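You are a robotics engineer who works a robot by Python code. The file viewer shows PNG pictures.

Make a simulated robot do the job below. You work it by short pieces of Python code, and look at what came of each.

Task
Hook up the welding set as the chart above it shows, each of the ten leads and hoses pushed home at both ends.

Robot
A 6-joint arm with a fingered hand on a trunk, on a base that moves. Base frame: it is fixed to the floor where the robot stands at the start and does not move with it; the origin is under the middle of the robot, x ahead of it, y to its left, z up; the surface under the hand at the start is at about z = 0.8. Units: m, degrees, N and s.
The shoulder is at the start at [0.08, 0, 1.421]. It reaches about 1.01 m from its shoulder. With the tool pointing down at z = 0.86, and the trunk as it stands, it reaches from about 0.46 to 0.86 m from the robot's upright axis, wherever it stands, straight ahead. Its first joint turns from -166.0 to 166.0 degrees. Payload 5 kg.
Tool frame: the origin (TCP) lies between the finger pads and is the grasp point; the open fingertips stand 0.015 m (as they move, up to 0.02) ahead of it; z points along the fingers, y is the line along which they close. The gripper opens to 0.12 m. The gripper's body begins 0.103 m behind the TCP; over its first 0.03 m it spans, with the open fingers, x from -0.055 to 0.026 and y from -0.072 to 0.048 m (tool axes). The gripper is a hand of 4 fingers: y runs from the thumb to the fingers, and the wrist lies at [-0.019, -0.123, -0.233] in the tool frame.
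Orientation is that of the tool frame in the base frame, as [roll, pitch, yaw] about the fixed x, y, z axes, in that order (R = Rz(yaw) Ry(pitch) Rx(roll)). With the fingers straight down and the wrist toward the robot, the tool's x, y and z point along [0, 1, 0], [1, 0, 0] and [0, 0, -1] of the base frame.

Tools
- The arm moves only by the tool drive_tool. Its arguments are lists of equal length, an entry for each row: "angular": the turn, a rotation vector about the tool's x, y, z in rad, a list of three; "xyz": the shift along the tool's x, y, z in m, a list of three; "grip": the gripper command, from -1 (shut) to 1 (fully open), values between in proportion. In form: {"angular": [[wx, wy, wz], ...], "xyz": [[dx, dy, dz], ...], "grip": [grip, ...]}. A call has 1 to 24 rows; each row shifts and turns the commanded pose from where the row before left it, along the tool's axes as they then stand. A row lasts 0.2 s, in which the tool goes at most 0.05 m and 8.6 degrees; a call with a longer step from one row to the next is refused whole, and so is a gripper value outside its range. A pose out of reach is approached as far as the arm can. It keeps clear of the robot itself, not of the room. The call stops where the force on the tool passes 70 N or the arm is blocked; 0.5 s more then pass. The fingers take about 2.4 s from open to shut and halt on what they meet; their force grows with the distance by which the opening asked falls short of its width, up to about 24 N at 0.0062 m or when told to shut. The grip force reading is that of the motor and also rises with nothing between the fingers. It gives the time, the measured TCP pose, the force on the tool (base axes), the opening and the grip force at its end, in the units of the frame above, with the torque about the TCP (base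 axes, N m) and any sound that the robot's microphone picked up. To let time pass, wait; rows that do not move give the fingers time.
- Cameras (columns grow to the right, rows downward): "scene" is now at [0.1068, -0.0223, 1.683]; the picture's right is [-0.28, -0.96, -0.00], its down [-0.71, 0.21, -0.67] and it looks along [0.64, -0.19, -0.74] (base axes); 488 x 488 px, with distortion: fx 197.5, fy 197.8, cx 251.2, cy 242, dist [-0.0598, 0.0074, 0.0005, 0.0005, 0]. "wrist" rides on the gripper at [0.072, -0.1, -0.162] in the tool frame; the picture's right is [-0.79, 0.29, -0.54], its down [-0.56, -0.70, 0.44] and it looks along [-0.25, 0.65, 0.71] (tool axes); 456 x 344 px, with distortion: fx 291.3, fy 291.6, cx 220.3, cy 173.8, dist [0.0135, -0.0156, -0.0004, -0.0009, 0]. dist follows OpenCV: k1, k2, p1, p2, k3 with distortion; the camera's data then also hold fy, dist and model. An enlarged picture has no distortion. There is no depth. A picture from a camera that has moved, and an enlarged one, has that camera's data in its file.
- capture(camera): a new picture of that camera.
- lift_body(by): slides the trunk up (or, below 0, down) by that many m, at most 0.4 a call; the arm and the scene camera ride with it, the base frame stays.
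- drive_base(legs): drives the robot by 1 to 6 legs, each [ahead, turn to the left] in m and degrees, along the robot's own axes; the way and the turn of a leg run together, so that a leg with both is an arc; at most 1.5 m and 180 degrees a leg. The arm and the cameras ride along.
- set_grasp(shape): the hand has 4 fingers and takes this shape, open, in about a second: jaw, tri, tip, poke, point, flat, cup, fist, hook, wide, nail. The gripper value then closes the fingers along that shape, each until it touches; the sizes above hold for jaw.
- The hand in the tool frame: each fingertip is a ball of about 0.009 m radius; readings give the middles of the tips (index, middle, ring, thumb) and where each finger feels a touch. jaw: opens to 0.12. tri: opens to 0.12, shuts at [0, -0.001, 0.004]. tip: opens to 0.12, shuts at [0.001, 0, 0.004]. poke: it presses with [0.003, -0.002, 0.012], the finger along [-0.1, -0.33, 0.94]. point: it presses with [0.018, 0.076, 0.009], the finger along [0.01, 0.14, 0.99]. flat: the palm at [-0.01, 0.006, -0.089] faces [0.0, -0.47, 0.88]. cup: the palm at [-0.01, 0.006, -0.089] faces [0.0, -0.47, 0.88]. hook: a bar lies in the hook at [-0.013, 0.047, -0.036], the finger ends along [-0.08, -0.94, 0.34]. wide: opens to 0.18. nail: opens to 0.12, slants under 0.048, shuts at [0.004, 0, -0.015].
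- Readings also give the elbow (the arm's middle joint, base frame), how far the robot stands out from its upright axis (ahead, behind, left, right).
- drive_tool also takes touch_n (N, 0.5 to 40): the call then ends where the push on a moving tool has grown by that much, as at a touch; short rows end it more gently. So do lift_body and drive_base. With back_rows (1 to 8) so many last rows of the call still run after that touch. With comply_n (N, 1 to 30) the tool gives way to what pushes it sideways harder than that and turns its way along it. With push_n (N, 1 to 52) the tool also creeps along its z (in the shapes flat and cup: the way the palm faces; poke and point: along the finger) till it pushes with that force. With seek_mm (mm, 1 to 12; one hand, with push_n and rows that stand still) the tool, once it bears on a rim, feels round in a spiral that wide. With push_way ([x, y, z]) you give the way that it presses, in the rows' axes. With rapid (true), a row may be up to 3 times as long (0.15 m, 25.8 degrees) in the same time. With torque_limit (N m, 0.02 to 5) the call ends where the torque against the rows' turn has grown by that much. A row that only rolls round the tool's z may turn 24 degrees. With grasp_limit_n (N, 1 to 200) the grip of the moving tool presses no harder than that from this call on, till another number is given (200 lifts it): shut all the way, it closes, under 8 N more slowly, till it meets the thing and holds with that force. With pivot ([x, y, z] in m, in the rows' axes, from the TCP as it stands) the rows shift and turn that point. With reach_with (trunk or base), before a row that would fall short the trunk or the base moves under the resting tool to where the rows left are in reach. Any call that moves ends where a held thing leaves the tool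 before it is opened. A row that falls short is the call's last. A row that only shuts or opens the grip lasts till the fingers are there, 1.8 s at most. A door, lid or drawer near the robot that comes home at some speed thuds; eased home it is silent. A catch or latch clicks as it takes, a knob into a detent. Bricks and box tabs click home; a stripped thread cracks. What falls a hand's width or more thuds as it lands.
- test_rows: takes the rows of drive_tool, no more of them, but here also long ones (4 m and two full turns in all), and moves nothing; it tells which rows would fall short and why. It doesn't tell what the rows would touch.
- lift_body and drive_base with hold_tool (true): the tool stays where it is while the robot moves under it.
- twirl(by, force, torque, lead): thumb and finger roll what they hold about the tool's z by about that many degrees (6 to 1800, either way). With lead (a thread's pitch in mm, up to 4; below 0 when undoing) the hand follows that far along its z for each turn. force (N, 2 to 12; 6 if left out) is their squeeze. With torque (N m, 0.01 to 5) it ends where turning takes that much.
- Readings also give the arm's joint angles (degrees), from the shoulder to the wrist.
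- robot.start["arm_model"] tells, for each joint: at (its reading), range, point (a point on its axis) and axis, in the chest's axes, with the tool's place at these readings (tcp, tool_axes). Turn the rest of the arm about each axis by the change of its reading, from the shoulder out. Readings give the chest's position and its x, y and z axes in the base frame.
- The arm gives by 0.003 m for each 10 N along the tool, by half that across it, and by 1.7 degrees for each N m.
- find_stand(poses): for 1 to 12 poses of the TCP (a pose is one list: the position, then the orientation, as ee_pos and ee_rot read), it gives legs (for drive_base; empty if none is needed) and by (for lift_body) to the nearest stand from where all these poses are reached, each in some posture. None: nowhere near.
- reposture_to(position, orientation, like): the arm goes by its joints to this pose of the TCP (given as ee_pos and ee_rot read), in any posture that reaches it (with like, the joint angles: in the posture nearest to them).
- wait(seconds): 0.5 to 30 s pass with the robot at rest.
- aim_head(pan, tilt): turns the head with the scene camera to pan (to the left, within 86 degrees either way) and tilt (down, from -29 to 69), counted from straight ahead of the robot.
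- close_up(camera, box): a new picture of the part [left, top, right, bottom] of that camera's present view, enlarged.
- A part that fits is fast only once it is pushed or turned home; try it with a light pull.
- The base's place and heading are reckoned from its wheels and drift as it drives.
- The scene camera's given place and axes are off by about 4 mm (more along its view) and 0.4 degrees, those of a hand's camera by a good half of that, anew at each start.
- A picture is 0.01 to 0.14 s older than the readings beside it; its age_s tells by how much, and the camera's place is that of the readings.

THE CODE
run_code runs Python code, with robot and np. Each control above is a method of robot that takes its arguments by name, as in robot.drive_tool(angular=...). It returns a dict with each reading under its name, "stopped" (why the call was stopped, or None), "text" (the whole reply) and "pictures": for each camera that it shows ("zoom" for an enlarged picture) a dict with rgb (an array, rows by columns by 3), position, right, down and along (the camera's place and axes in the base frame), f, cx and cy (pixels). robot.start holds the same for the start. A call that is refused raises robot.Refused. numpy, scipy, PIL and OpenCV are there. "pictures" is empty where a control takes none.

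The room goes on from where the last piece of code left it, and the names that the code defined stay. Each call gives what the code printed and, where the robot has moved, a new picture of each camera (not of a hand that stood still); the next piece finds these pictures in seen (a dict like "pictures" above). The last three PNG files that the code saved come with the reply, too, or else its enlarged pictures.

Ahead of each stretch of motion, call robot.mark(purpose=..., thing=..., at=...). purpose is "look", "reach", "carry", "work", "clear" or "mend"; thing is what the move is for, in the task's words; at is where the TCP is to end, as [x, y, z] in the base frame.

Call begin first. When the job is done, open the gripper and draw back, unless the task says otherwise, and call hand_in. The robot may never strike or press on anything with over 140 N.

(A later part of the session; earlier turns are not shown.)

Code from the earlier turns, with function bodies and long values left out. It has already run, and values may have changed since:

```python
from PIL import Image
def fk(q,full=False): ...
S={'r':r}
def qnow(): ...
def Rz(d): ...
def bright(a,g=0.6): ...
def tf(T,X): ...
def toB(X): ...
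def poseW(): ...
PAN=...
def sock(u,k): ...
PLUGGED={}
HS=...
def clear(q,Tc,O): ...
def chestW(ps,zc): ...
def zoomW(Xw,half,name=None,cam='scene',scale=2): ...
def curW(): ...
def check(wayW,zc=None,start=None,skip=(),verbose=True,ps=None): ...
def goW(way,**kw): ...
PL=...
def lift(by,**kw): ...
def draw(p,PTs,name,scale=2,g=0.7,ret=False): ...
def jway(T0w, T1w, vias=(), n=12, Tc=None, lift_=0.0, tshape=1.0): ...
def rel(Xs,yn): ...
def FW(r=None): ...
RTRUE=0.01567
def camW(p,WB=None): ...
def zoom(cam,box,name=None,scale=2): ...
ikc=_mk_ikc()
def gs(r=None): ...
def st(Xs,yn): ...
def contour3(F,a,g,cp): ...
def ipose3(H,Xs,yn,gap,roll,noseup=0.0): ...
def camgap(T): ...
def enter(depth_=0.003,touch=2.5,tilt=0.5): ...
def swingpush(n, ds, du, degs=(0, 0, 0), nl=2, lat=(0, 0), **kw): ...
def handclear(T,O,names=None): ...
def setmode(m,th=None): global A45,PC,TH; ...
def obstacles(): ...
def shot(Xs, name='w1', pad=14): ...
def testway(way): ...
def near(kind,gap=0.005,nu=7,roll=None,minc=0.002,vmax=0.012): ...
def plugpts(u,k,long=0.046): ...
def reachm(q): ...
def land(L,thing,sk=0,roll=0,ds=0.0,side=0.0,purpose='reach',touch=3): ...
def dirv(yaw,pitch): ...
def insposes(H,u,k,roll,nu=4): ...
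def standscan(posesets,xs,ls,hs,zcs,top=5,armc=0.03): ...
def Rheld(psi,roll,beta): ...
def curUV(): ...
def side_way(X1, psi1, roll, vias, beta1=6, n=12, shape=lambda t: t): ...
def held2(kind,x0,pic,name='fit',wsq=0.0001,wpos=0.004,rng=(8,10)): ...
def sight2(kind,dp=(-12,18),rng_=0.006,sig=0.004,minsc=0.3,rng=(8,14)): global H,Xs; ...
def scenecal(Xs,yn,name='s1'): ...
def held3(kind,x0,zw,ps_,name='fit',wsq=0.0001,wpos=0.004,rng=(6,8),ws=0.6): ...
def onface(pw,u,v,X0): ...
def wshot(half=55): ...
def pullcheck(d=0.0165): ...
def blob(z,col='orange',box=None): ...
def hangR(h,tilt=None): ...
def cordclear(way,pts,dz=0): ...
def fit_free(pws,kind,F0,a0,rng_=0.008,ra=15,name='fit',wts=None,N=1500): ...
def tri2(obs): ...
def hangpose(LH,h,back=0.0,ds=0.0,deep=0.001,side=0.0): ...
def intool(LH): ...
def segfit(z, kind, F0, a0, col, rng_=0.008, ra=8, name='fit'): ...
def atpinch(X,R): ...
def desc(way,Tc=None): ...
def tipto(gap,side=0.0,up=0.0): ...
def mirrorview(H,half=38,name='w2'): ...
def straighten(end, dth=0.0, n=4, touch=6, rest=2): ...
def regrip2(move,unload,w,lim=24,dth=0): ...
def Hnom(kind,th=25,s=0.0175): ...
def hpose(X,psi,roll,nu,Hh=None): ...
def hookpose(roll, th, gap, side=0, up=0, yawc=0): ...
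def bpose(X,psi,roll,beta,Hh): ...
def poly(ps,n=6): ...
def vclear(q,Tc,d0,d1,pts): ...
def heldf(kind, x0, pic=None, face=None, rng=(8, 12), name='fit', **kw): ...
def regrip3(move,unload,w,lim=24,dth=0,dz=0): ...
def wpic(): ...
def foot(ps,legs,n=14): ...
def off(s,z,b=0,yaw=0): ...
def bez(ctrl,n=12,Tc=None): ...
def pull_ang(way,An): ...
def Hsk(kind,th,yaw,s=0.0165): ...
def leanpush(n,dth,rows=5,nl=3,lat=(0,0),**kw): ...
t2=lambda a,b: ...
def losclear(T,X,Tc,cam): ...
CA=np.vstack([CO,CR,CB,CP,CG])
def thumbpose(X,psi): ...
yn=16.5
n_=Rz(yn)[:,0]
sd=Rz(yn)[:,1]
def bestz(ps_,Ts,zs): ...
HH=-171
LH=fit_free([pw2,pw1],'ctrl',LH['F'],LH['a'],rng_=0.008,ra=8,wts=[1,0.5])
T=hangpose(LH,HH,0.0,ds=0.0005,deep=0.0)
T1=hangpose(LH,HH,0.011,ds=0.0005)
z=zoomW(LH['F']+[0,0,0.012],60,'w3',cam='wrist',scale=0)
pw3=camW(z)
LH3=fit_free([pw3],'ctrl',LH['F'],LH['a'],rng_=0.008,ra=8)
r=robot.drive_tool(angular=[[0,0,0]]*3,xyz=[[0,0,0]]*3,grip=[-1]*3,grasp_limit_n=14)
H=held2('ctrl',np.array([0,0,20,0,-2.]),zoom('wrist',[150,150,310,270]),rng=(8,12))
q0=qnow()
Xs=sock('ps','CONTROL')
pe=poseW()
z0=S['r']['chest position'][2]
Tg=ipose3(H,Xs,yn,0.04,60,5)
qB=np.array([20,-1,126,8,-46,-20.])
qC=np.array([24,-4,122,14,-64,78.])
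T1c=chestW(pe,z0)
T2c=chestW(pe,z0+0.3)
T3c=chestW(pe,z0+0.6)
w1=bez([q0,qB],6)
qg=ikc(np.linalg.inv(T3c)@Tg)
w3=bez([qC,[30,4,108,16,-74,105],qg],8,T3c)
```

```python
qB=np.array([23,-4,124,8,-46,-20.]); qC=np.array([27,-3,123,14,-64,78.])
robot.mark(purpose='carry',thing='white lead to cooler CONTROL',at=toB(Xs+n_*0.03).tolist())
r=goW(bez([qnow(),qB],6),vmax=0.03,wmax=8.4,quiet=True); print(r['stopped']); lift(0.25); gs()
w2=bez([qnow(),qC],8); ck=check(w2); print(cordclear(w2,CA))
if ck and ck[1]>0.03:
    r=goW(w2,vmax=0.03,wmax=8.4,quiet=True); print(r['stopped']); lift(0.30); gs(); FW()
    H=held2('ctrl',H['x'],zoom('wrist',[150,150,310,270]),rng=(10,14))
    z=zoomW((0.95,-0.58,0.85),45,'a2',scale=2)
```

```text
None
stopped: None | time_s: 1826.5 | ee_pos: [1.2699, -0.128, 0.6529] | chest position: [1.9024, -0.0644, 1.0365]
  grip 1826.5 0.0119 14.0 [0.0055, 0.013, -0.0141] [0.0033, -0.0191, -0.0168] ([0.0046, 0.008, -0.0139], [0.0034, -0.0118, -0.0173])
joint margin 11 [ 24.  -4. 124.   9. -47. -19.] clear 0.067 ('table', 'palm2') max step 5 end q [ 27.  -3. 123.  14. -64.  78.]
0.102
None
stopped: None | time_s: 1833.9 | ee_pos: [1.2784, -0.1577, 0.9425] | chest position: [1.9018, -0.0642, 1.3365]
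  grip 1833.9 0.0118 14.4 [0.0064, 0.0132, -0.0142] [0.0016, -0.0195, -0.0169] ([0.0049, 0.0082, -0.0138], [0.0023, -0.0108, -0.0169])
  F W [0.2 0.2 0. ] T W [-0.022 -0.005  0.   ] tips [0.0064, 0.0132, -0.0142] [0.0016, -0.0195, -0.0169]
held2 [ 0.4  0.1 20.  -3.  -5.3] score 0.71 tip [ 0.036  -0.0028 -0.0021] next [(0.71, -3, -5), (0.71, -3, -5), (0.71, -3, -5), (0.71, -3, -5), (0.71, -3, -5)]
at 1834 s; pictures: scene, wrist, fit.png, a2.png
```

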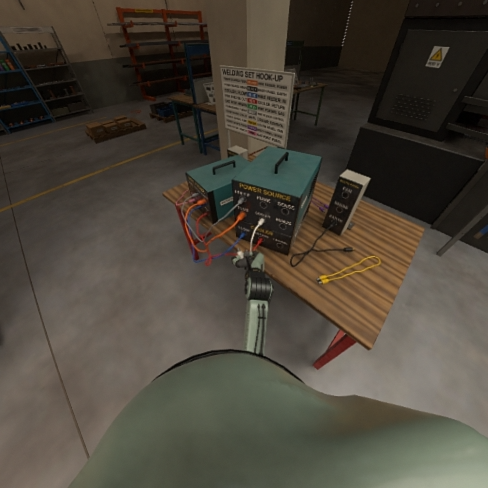

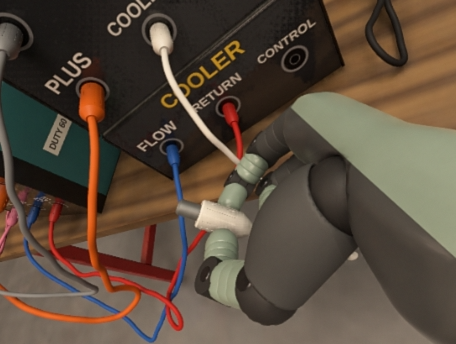

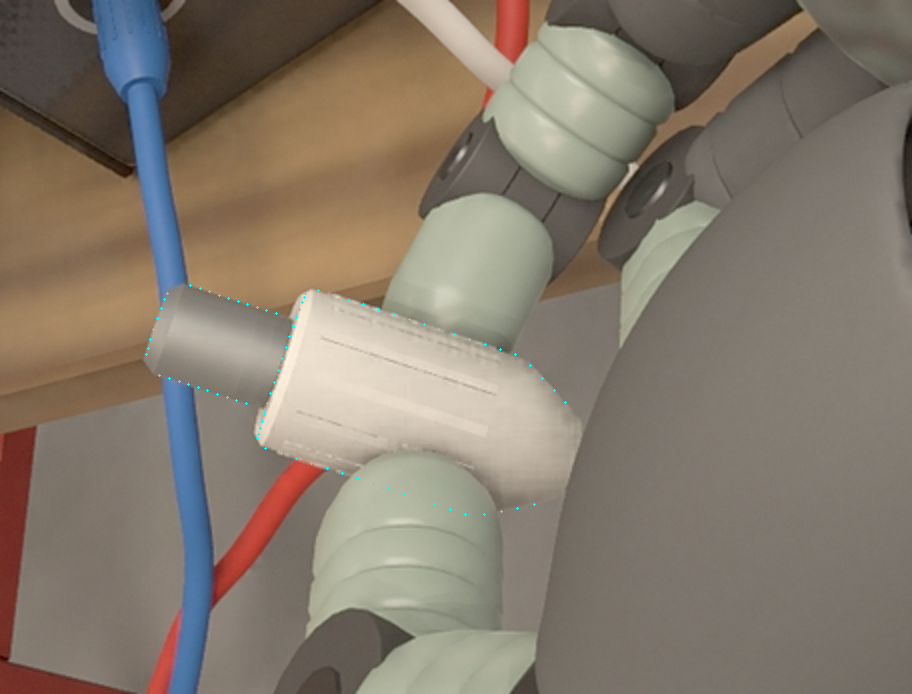

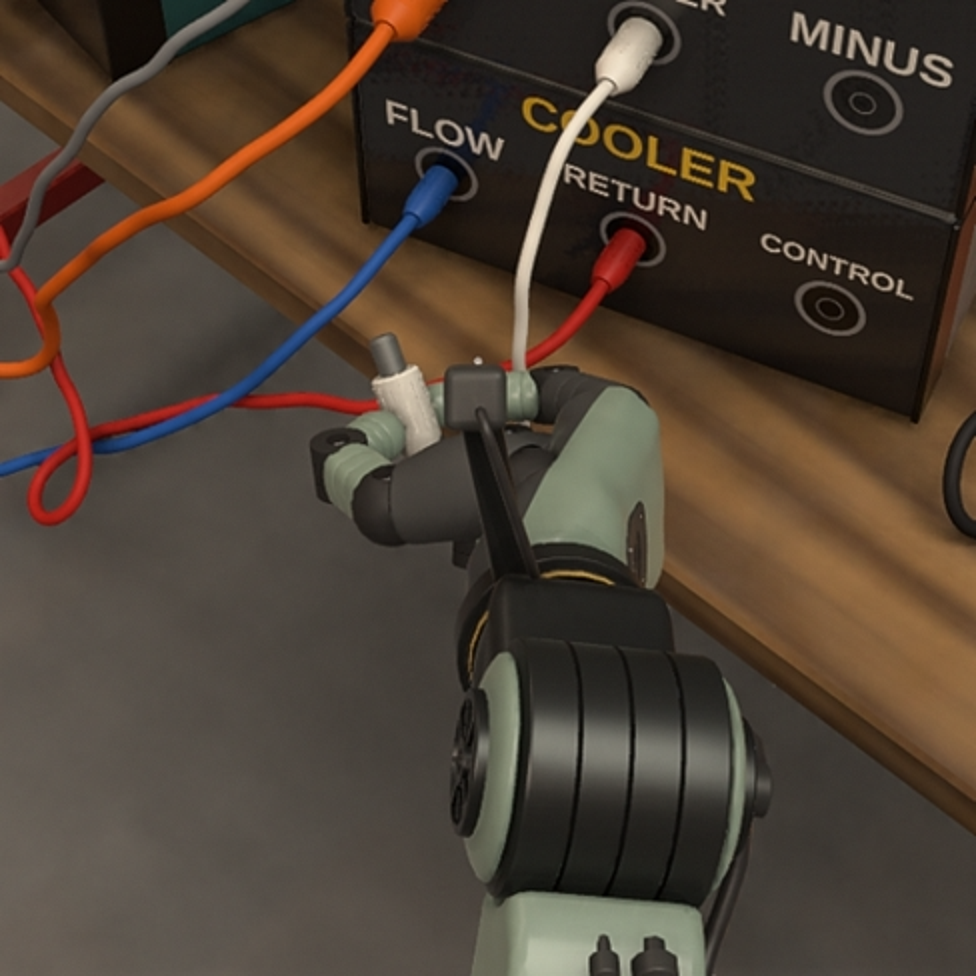

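```python
S['roll']=58; Tg=ipose3(H,Xs,yn,0.035,58,3); CW1=poly([(0.84,-0.62,0.99),(0.9,-0.6,0.96),(0.93,-0.578,0.88),(0.93,-0.575,0.78)])
way=jway(curW(),Tg,vias=[(1.03,-0.47,0.93),(0.93,-0.47,0.865)],n=10); desc(way); ck=check(way); print(cordclear(way,CW1),cordclear(way,CA)); ok=testway(way)
for g in (0,-0.015): print(handclear(ipose3(H,Xs,yn,g,58,0),obstacles()))
if ck and ck[0]>3 and ck[1]>0.006 and ok:
    r=goW(way,vmax=0.03,wmax=7,quiet=True); print(r['stopped'],r['time_s']); gs()
    sight2('ctrl',rng_=0.008,rng=(10,12)); print('  off model',(Rz(-yn)@(Xs-sock('ps','CONTROL'))*1000).round(1)); Xs1=Xs.copy()
```

```text
pinch [ 1.01 -0.54  0.95] nose yaw -118 up 38 U up -43 [30, -5, 126, 16, -69, 81]
  pinch [ 1.   -0.52  0.94] nose yaw -125 up 35 U up -41 [34, -6, 127, 17, -73, 84]
  pinch [ 1.   -0.5   0.93] nose yaw -131 up 32 U up -40 [36, -5, 127, 18, -77, 87]
  pinch [ 0.98 -0.49  0.92] nose yaw -137 up 28 U up -38 [39, -3, 125, 18, -81, 91]
  pinch [ 0.96 -0.48  0.91] nose yaw -142 up 24 U up -37 [40, -1, 122, 18, -84, 95]
  pinch [ 0.94 -0.48  0.89] nose yaw -147 up 20 U up -35 [41, 2, 118, 18, -86, 100]
  pinch [ 0.92 -0.48  0.88] nose yaw -152 up 15 U up -34 [41, 6, 113, 17, -88, 105]
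  pinch [ 0.9  -0.49  0.87] nose yaw -157 up 11 U up -33 [40, 10, 107, 16, -90, 111]
  pinch [ 0.87 -0.5   0.86] nose yaw -161 up 6 U up -32 [40, 15, 100, 15, -91, 117]
  pinch [ 0.84 -0.51  0.86] nose yaw -166 up 2 U up -32 [38, 21, 92, 14, -92, 123]
joint margin 8 [ 35.  -5. 127.  17. -75.  85.] clear 0.011 ('table', 'idx') max step 5 end q [ 38.  21.  92.  14. -92. 123.]
0.051 0.094
every row is in reach
{'table': 0.012, 'ps': 0.025}
{'table': 0.012, 'ps': 0.011}
None 1836.6
  grip 1836.6 0.0117 14.0 [0.0064, 0.0132, -0.0142] [0.0021, -0.0177, -0.0171] ([0.0054, 0.0083, -0.0136], [0.0033, -0.011, -0.0166])
ring [ 0.7773 -0.5302  0.8586] shift (out,side,up) mm [ 0.9  3.2 -0.2] score 0.98
ringfine [ 0.7773 -0.5302  0.8587] shift (out,side,up) [ 0.  -0.   0.1] yaw 16.8 n 120 rms 0.13
held2 [ 0.4  0.4 19.4 -6.2 -1.2] score 0.68 tip [ 0.0369 -0.0046 -0.0048] next [(0.68, -6, -1), (0.68, -6, -1), (0.65, -5, 0), (0.65, -5, -1), (0.65, -5, -1)]
  th_eff 18
tip gap/side/up mm [35.7 -1.4  4.4] axis side/up deg [4.2 6.3]
  off model [ 0.9  3.1 -0.1]
at 1837 s; pictures: scene, wrist, fit.png
```

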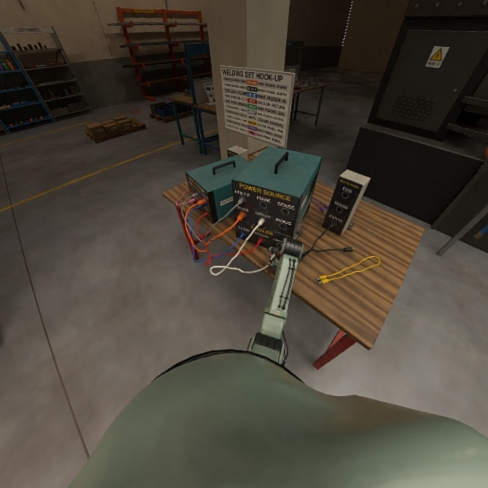

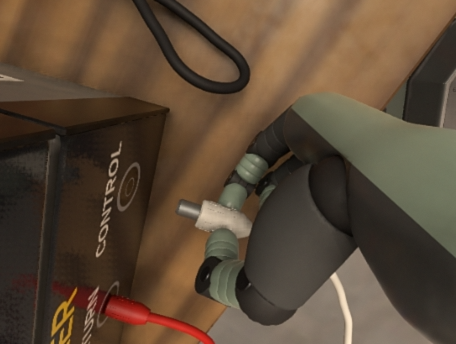

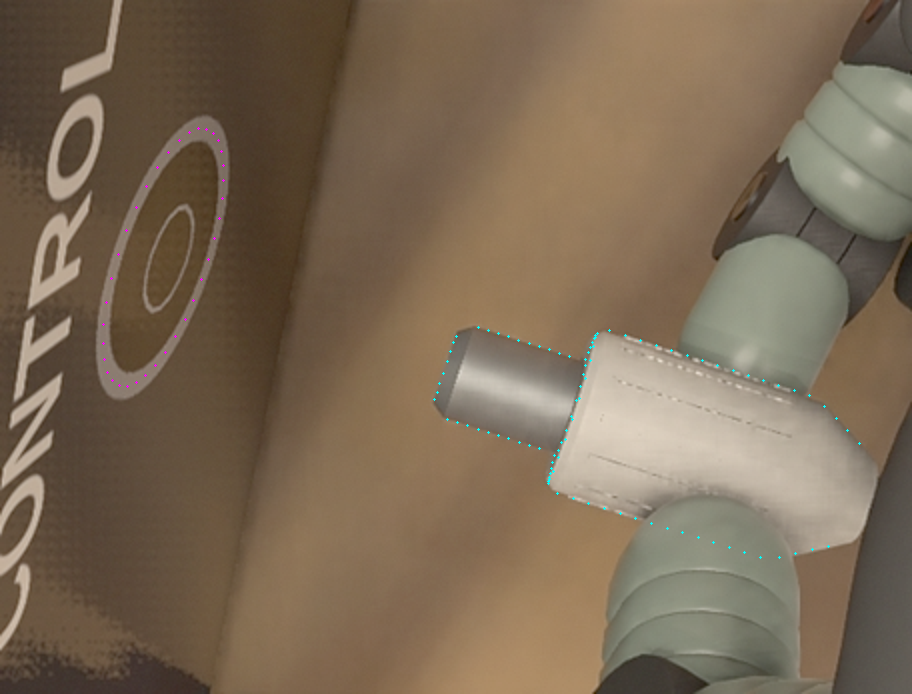

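```python
import inspect
rel(Xs,yn); gs()
for nu in (2,3,5):
    for gap in (0.005,-0.012):
        T=ipose3(H,Xs,yn,gap,58,nu); print(nu,gap,check([T]),camgap(T))
```

```text
tip gap/side/up mm [35.7 -1.4  4.4] axis side/up deg [4.2 6.3]
  grip 1836.6 0.0117 14.0 [0.0064, 0.0132, -0.0142] [0.0021, -0.0177, -0.0171] ([0.0054, 0.0083, -0.0136], [0.0033, -0.011, -0.0166])
joint margin 20 [ 40.  28.  81.  16. -95. 120.] clear 0.012 ('table', 'idx') max step 6 end q [ 40.  28.  81.  16. -95. 120.]
2 0.005 (np.float64(20.40638094664095), np.float64(0.011871976129390737), np.float64(5.847006104200432)) (np.float64(0.015312742388494541), np.float64(1.03260294692797))
joint margin 22 [ 40.  29.  80.  16. -93. 120.] clear 0.012 ('table', 'idx') max step 5 end q [ 40.  31.  77.  16. -93. 119.]
2 -0.012 (np.float64(21.98948044363027), np.float64(0.011872991131817955), np.float64(5.3276668970596575)) (np.float64(-0.0016872576115054966), np.float64(1.03260294692797))
joint margin 21 [ 40.  28.  82.  16. -94. 120.] clear 0.012 ('table', 'idx') max step 5 end q [ 40.  28.  82.  16. -94. 120.]
3 0.005 (np.float64(21.00637154257764), np.float64(0.011532199468159986), np.float64(5.477584082015426)) (np.float64(0.01817227962712683), np.float64(1.0326561923361353))
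joint margin 22 [ 39.  25.  85.  15. -93. 121.] clear 0.012 ('table', 'idx') max step 5 end q [ 40.  30.  78.  16. -92. 120.]
3 -0.012 (np.float64(22.446123983742353), np.float64(0.01153321382031448), np.float64(5.073141763981084)) (np.float64(0.0011722796271267932), np.float64(1.0326561923361353))
joint margin 22 [ 39.  27.  83.  15. -93. 122.] clear 0.011 ('table', 'idx') max step 5 end q [ 39.  27.  83.  15. -93. 122.]
5 0.005 (np.float64(22.232238078764823), np.float64(0.010848710049416687), np.float64(4.795090878014662)) (np.float64(0.02386858572461278), np.float64(1.0326811044795643))
joint margin 23 [ 39.  22.  90.  14. -92. 122.] clear 0.011 ('table', 'idx') max step 5 end q [ 40.  29.  79.  15. -91. 122.]
5 -0.012 (np.float64(22.89395680344039), np.float64(0.010849723101180053), np.float64(4.599431730386129)) (np.float64(0.006868585724612741), np.float64(1.0326811044795643))
at 1837 s; pictures: none, as the robot has not moved
```

```python
robot.mark(purpose='carry',thing='white lead plug to COOLER CONTROL',at=toB(ipose3(H,Xs,yn,-0.012,58,3)[:3,3]).tolist())
near('ctrl',gap=0.005,nu=3); print(Xs, Xs-Xs1)
```

```text
joint margin 21 [ 40.  28.  82.  16. -94. 120.] clear 0.012 ('table', 'idx') max step 5 end q [ 40.  28.  82.  16. -94. 120.]
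camgap 0.018
None 1838.1
  grip 1838.1 0.0117 14.3 [0.0064, 0.0132, -0.0142] [0.0021, -0.0177, -0.0171] ([0.0049, 0.0074, -0.0145], [0.0036, -0.0112, -0.0173])
ring [ 0.778  -0.5302  0.86  ] shift (out,side,up) mm [ 0.7 -0.1  1.3] score 0.52
ringfine [ 0.7781 -0.531   0.8583] shift (out,side,up) [-0.2 -0.8 -1.7] yaw 16.7 n 83 rms 0.30
held2 [ 0.3  0.7 19.4 -5.5 -1.7] score 0.55 tip [ 0.0369 -0.0049 -0.0056] next [(0.55, -5, -2), (0.54, 1, -10), (0.54, 1, -10), (0.54, 1, -10), (0.54, 1, -10)]
  th_eff 19
tip gap/side/up mm [6.7 0.5 2. ] axis side/up deg [2.4 0.6]
[ 0.7781 -0.531   0.8583] [ 0.0008 -0.0008 -0.0004]
at 1838 s; pictures: scene, wrist, fit.png
```

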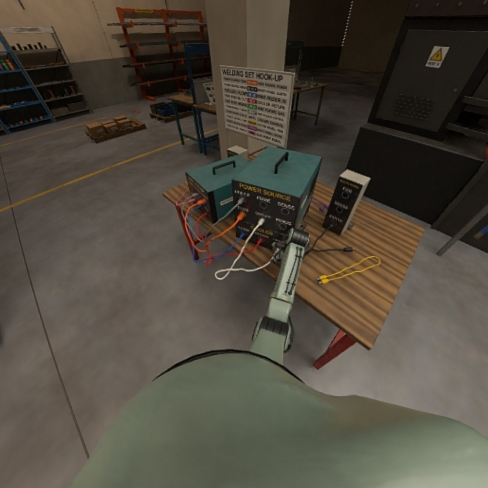

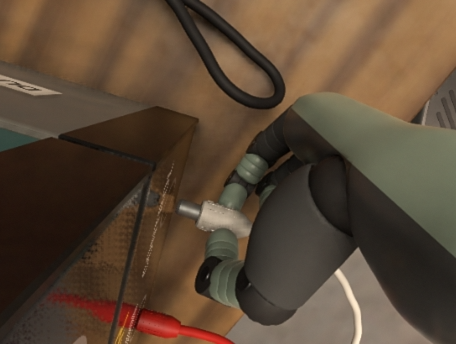

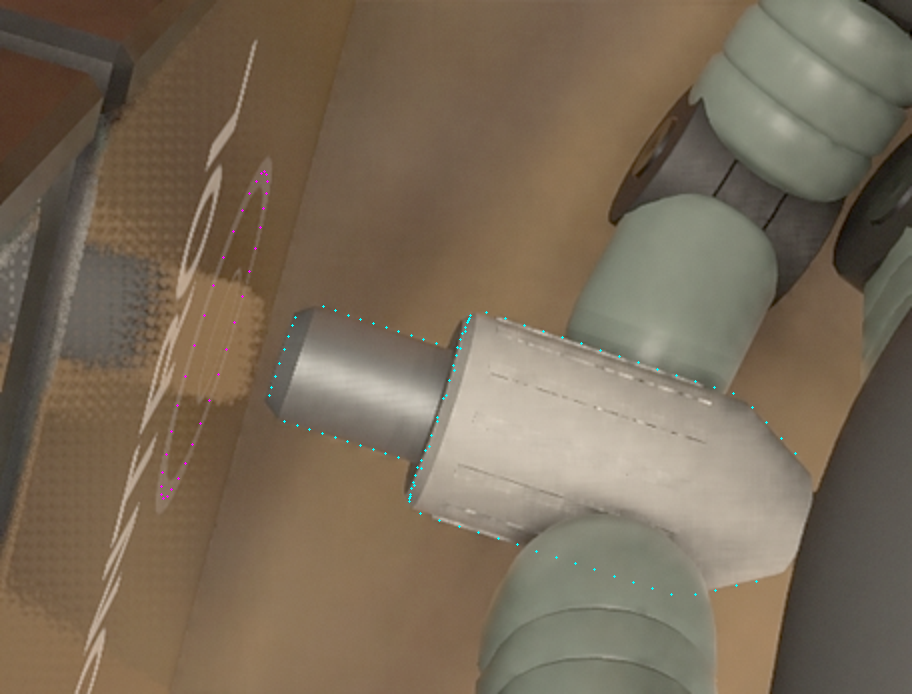

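```python
z=zoomW(Xs,20,'hz',scale=0); p=camW(z); Tw=curW()
an=np.radians(np.arange(0,360,10)); ring_=Xs+np.outer(np.cos(an),sd)*RTRUE+np.outer(np.sin(an),[0,0,RTRUE])
draw(p,[contour3(tf(Tw,H['F']),Tw[:3,:3]@H['a'],PL['ctrl'],p['position'])[0],ring_],'hz',g=0.6)
```

```text
at 1839 s; pictures: hz.png
```

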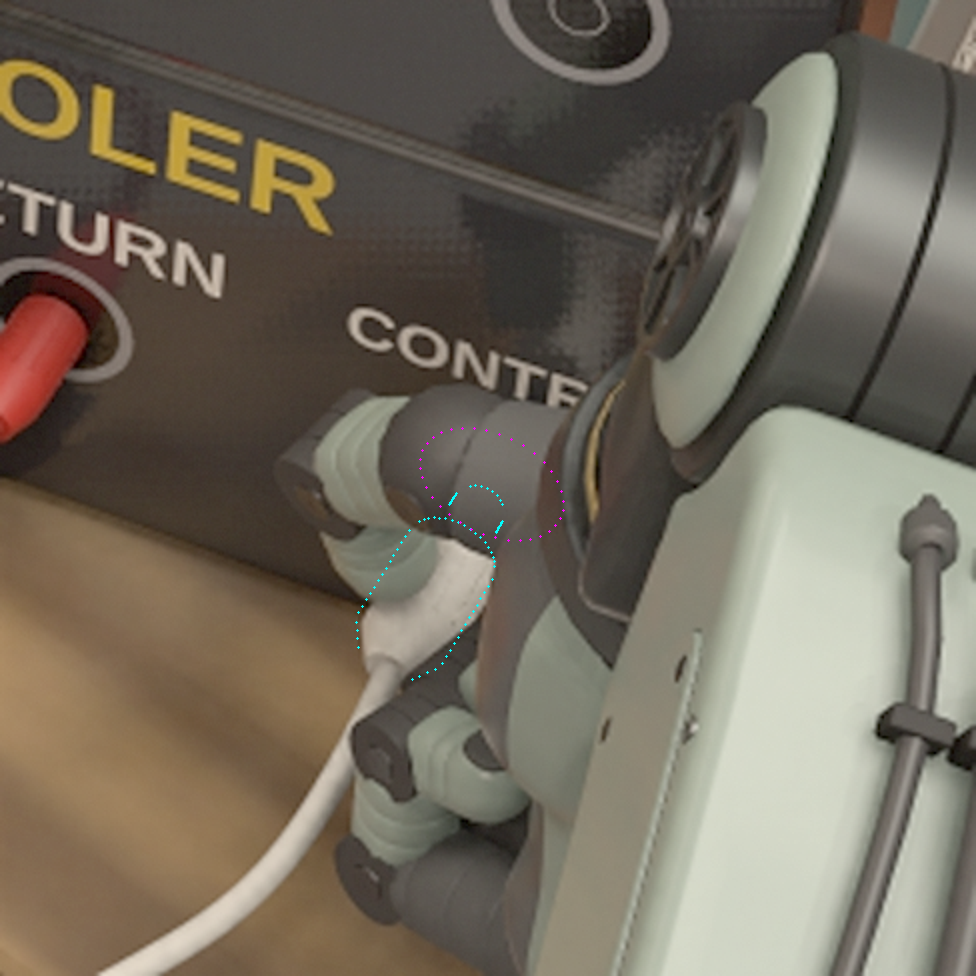

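```python
robot.mark(purpose='work',thing='white lead plug into COOLER CONTROL',at=toB(ipose3(H,Xs,yn,-0.012,58,3)[:3,3]).tolist())
r=enter(0.004,touch=2.5); rel(Xs,yn); z=shot(Xs); Image.fromarray(bright(z['rgb'],0.6)).resize((912,688),Image.BICUBIC).save('z.png')
```

```text
enter: stopped in row 5: the force on the tool changed by as much a 1840.3
  F(out,side,up) [ 1.3  0.3 -0.3] M [-0.01   0.008  0.045] pinch [29.9 -0.9 -0.8] camgap 0.009 heard None
tip gap/side/up mm [-4.   1.2 -0.4] axis side/up deg [2.4 0.9]
at 1840 s; pictures: scene, wrist, z.png
```

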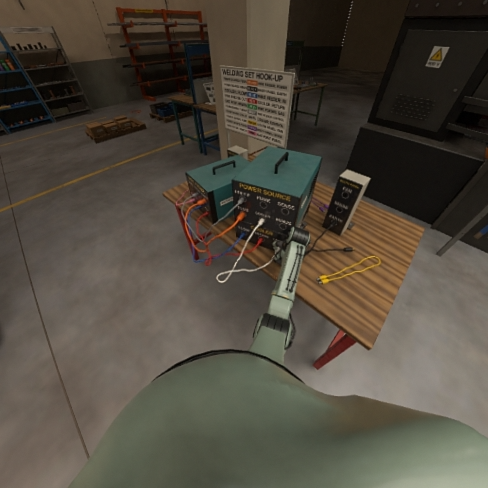

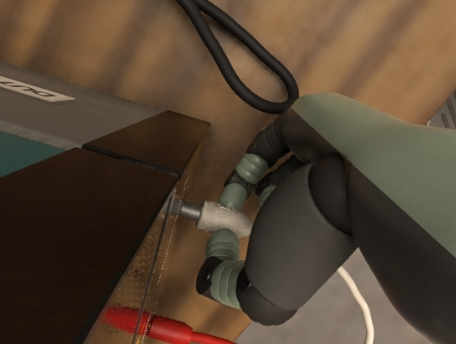

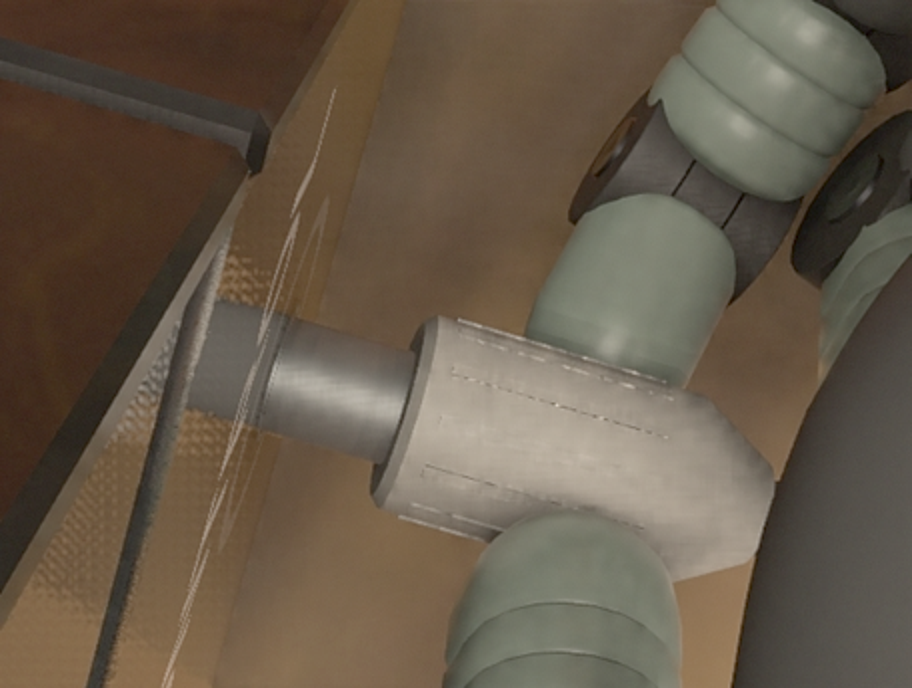

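```python
r=swingpush(9,1.0,0,degs=(0,2,-2,0),grasp_limit_n=24); gs(); z=shot(Xs); Image.fromarray(bright(z['rgb'],0.6)).resize((912,688),Image.BICUBIC).save('z.png')
```

```text
None 1841.5
  F(out,side,up) [7.4 0.8 1. ] M [ 0.031 -0.022  0.021] pinch [28.9 -0.4 -1.7] camgap 0.004 heard None
  grip 1841.5 0.0115 23.8 [0.0053, 0.013, -0.014] [0.0007, -0.0177, -0.0177] ([0.0041, 0.008, -0.0147], [0.0023, -0.0109, -0.0181])
at 1841 s; pictures: scene, wrist, z.png
```

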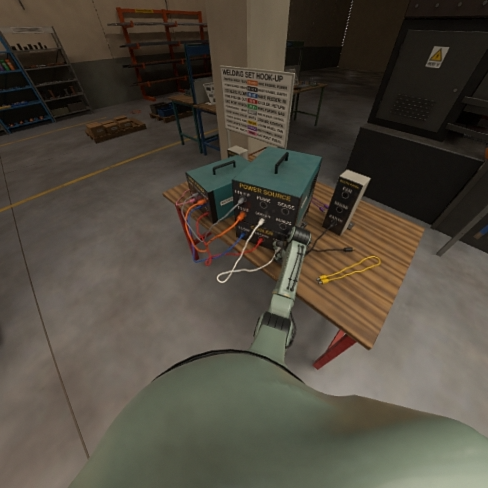

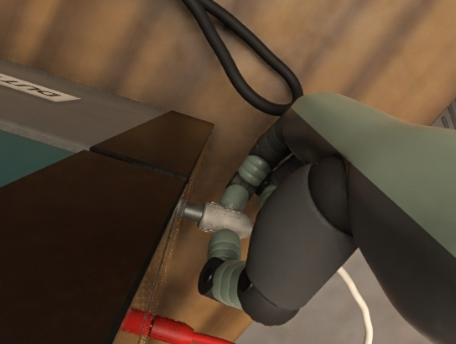

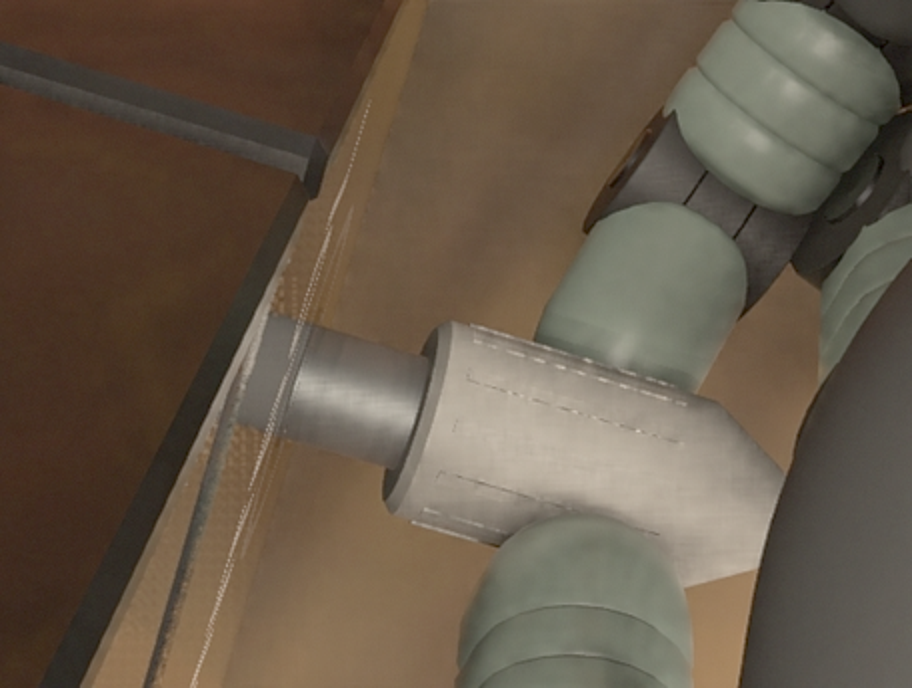

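```python
r=swingpush(21,1.5,0.5,degs=(0,3,-3,-3,3,0)); gs(); z=shot(Xs); Image.fromarray(bright(z['rgb'],0.6)).resize((912,688),Image.BICUBIC).save('z.png')
```

```text
None 1842.8
  F(out,side,up) [17.9 -0.1  2.3] M [-0.018 -0.124 -0.055] pinch [25.6 -1.2 -1.6] camgap -0.003 heard None
  grip 1842.8 0.0123 24.4 [0.0057, 0.0129, -0.0153] [-0.0006, -0.0184, -0.0182] ([0.0036, 0.0078, -0.0152], [0.0009, -0.0108, -0.0174])
at 1843 s; pictures: scene, wrist, z.png
```

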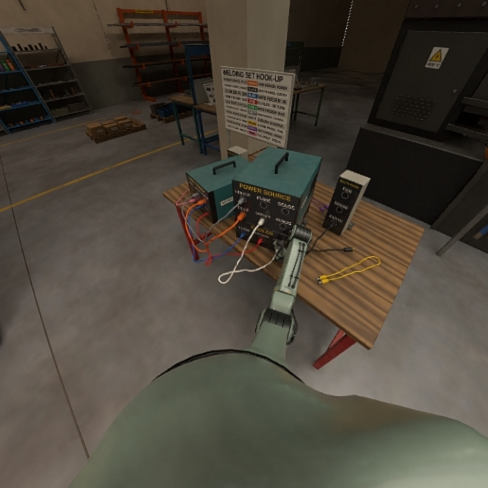

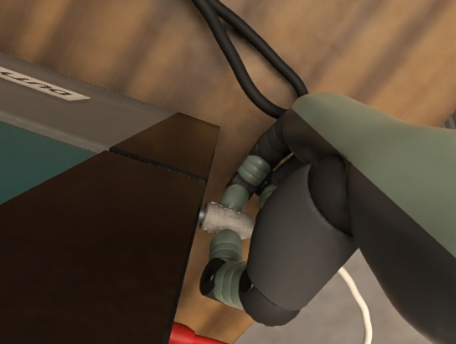

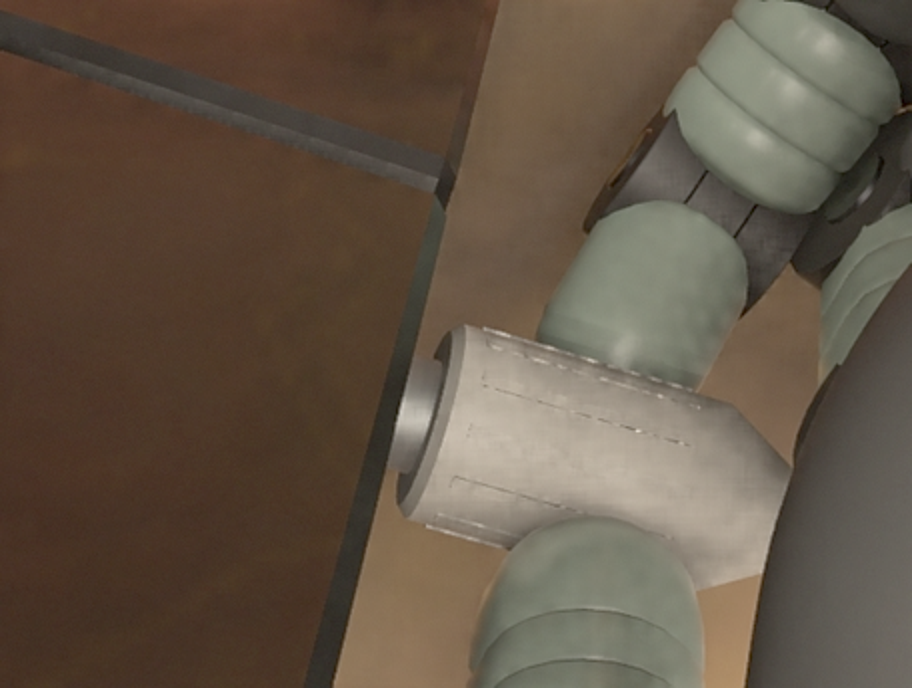

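```python
r=swingpush(23,-1.5,3,degs=(0,3,-3,-3,3,0)); gs(); z=shot(Xs); Image.fromarray(bright(z['rgb'],0.6)).resize((912,688),Image.BICUBIC).save('z.png')
```

```text
None 1844.2
  F(out,side,up) [21.1  1.9  2.8] M [ 0.019 -0.139  0.01 ] pinch [22.6 -0.6 -0.6] camgap -0.014 heard None
  grip 1844.2 0.0124 23.9 [0.0057, 0.0129, -0.0153] [-0.0005, -0.0171, -0.0181] ([0.0032, 0.0078, -0.0146], [0.0002, -0.0111, -0.0178])
at 1844 s; pictures: scene, wrist, z.png
```

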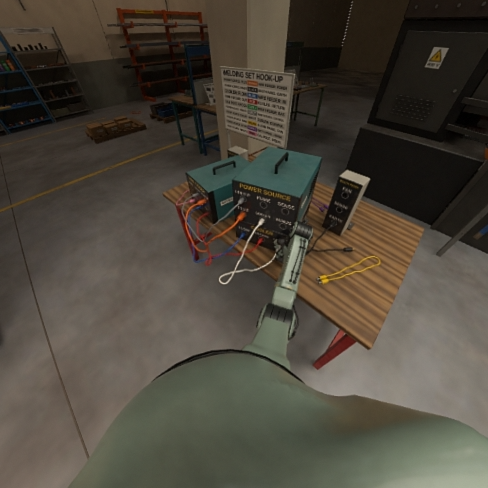

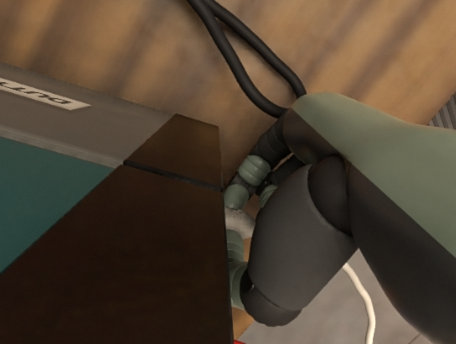

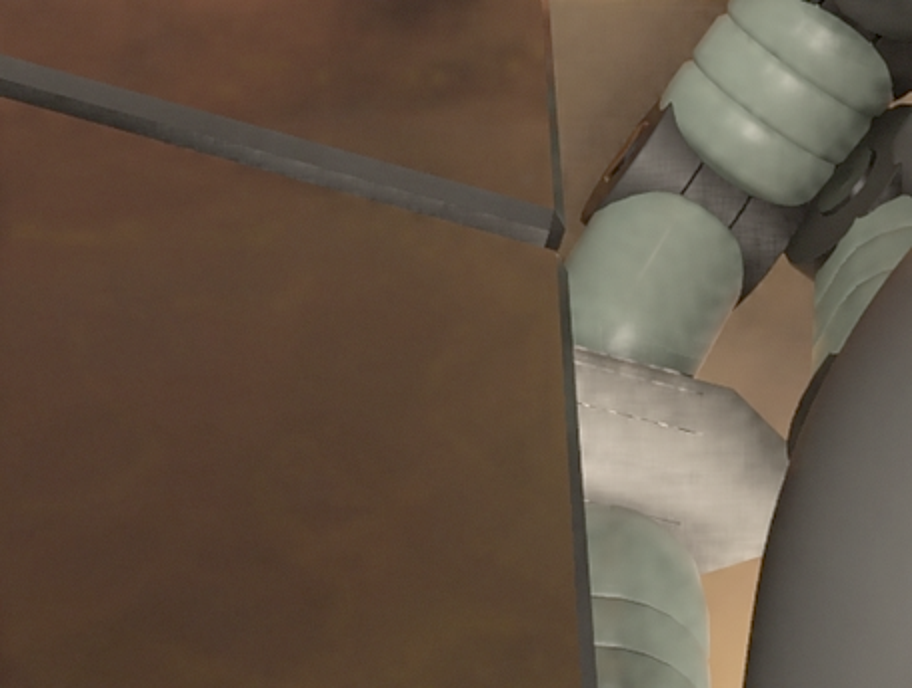

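```python
Tw=curW(); c=Rz(-yn)@(tf(Tw,HS[12,:3])-PAN['ps']['o']); print(c,HS[12], HS[10:15]); print(Rz(-yn)@(Xs-PAN['ps']['o']))
print(S['r']['text'])
```

```text
[-0.0122  0.1906  0.2302] [ 0.074 -0.105 -0.167  0.019] [[-0.015 -0.03  -0.125  0.042]
 [-0.019 -0.08  -0.177  0.047]
 [ 0.074 -0.105 -0.167  0.019]
 [ 0.03  -0.09  -0.17   0.015]]
[0.0015 0.1029 0.0578]
time_s: 1844.2
ee_pos: [1.1538, 0.0113, 0.8474]
ee_rot: [-123.2, -2.7, 135.9]
force: [20.1, -6.8, 2.8]
torque: [0.09, 0.12, -0.3]
grip_width: 0.0124
gripper_force: 23.9
shape: nail
fingertips: [[0.0057, 0.0129, -0.0153], [-0.0116, -0.0014, -0.0697], [-0.0324, -0.0047, -0.077], [-0.0005, -0.0171, -0.0181]]
touch: [[0.0032, 0.0078, -0.0146], -, -, [0.0002, -0.0111, -0.0178]]
joint angles: [40.5, 33.5, 0.0, 72.7, 16.5, -94.6, 119.3]
elbow: [1.584, -0.019, 1.0168]
joints allow a turn about the tool's z of: [50.0, -170.0]
trunk travel left (down, up): [-0.615, 0.225]
robot x, y, heading: [1.9035, -0.0641, -157.0]
stands out: [0.679, 0.296, 0.338, 0.476]
chest position: [1.9048, -0.0648, 1.3351]
chest axes: [[-0.92, -0.3919, 0.0021], [0.3919, -0.92, -0.0014], [0.0025, -0.0004, 1.0]]
head pan, tilt: [-20.5, 47.7]
stops so far: 1
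at 1844 s; pictures: none, as the robot has not moved
```

```python
r=swingpush(25,0.5,2,degs=(0,3,-3,-3,3,0)); gs(); z=shot(Xs); Image.fromarray(bright(z['rgb'],0.6)).resize((912,688),Image.BICUBIC).save('z.png')
```

```text
None 1845.6
  F(out,side,up) [23.4  0.7  3.3] M [ 0.009 -0.16  -0.035] pinch [16.7 -0.4  0.7] camgap -0.026 heard snap
  grip 1845.6 0.0124 23.8 [0.0057, 0.0129, -0.0153] [-0.0012, -0.0171, -0.0191] ([0.0041, 0.0075, -0.0151], [-0.0002, -0.0107, -0.0179])
at 1846 s; pictures: scene, wrist, z.png
```

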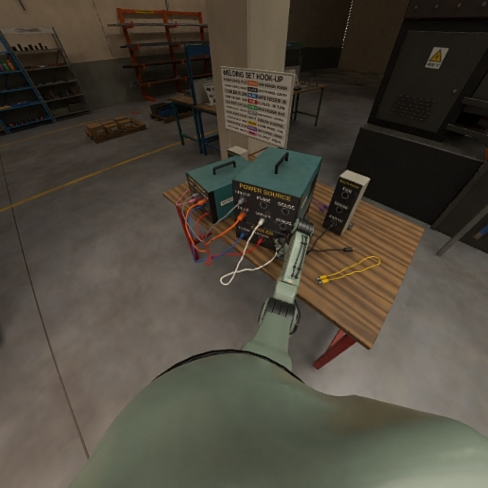

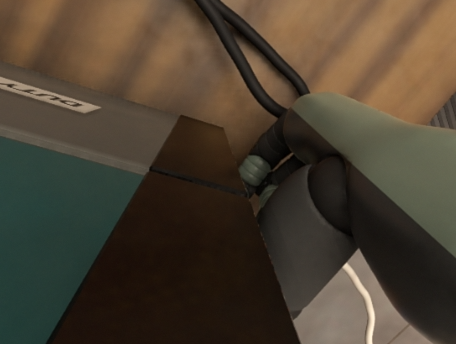

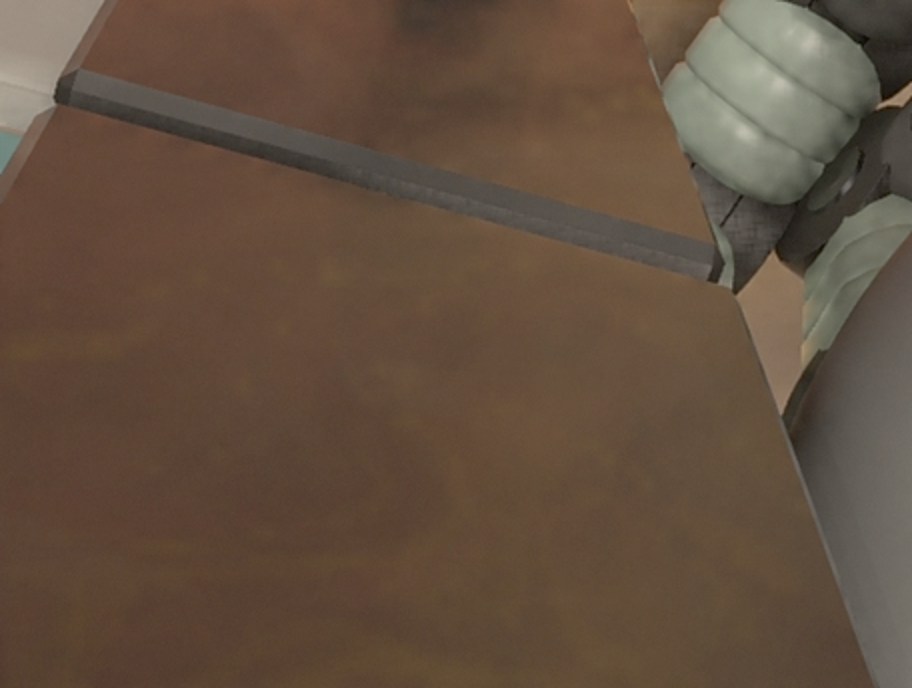

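```python
pullcheck(0.0145); st(Xs,yn); gs()
```

```text
None 1846.5 TCP W [ 0.798  -0.5396  0.8492] {}
  F W [-2.8 -1.1  1.4] T W [0.039 0.047 0.09 ] tips [0.0057, 0.0129, -0.0153] [0.0017, -0.0177, -0.018]
pull 3.0 N, pinch moved 1.4 mm None
  F(out,side,up) [-3.  -0.2  1.4] M [0.028 0.037 0.044] pinch [18.1 -0.8  1.6] camgap -0.023 heard None
  grip 1846.5 0.0116 23.7 [0.0057, 0.0129, -0.0153] [0.0017, -0.0177, -0.018] ([0.0041, 0.008, -0.0153], [0.0022, -0.0113, -0.018])
at 1847 s; pictures: scene, wrist
```

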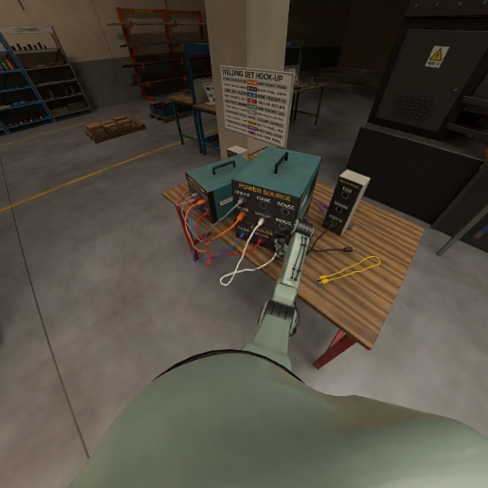

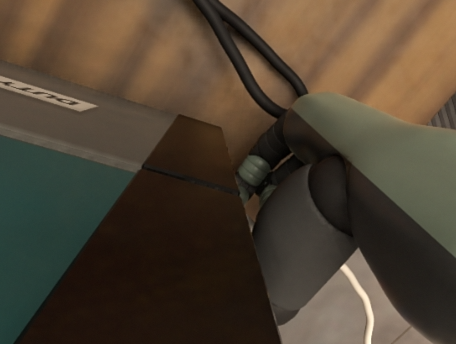

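```python
PLUGGED['ps CONTROL']=(Xs.copy(),yn)
z=zoomW(np.array([0.62,-0.28,0.81]),55,'zl',scale=2)
```

```text
at 1847 s; pictures: zl.png
```

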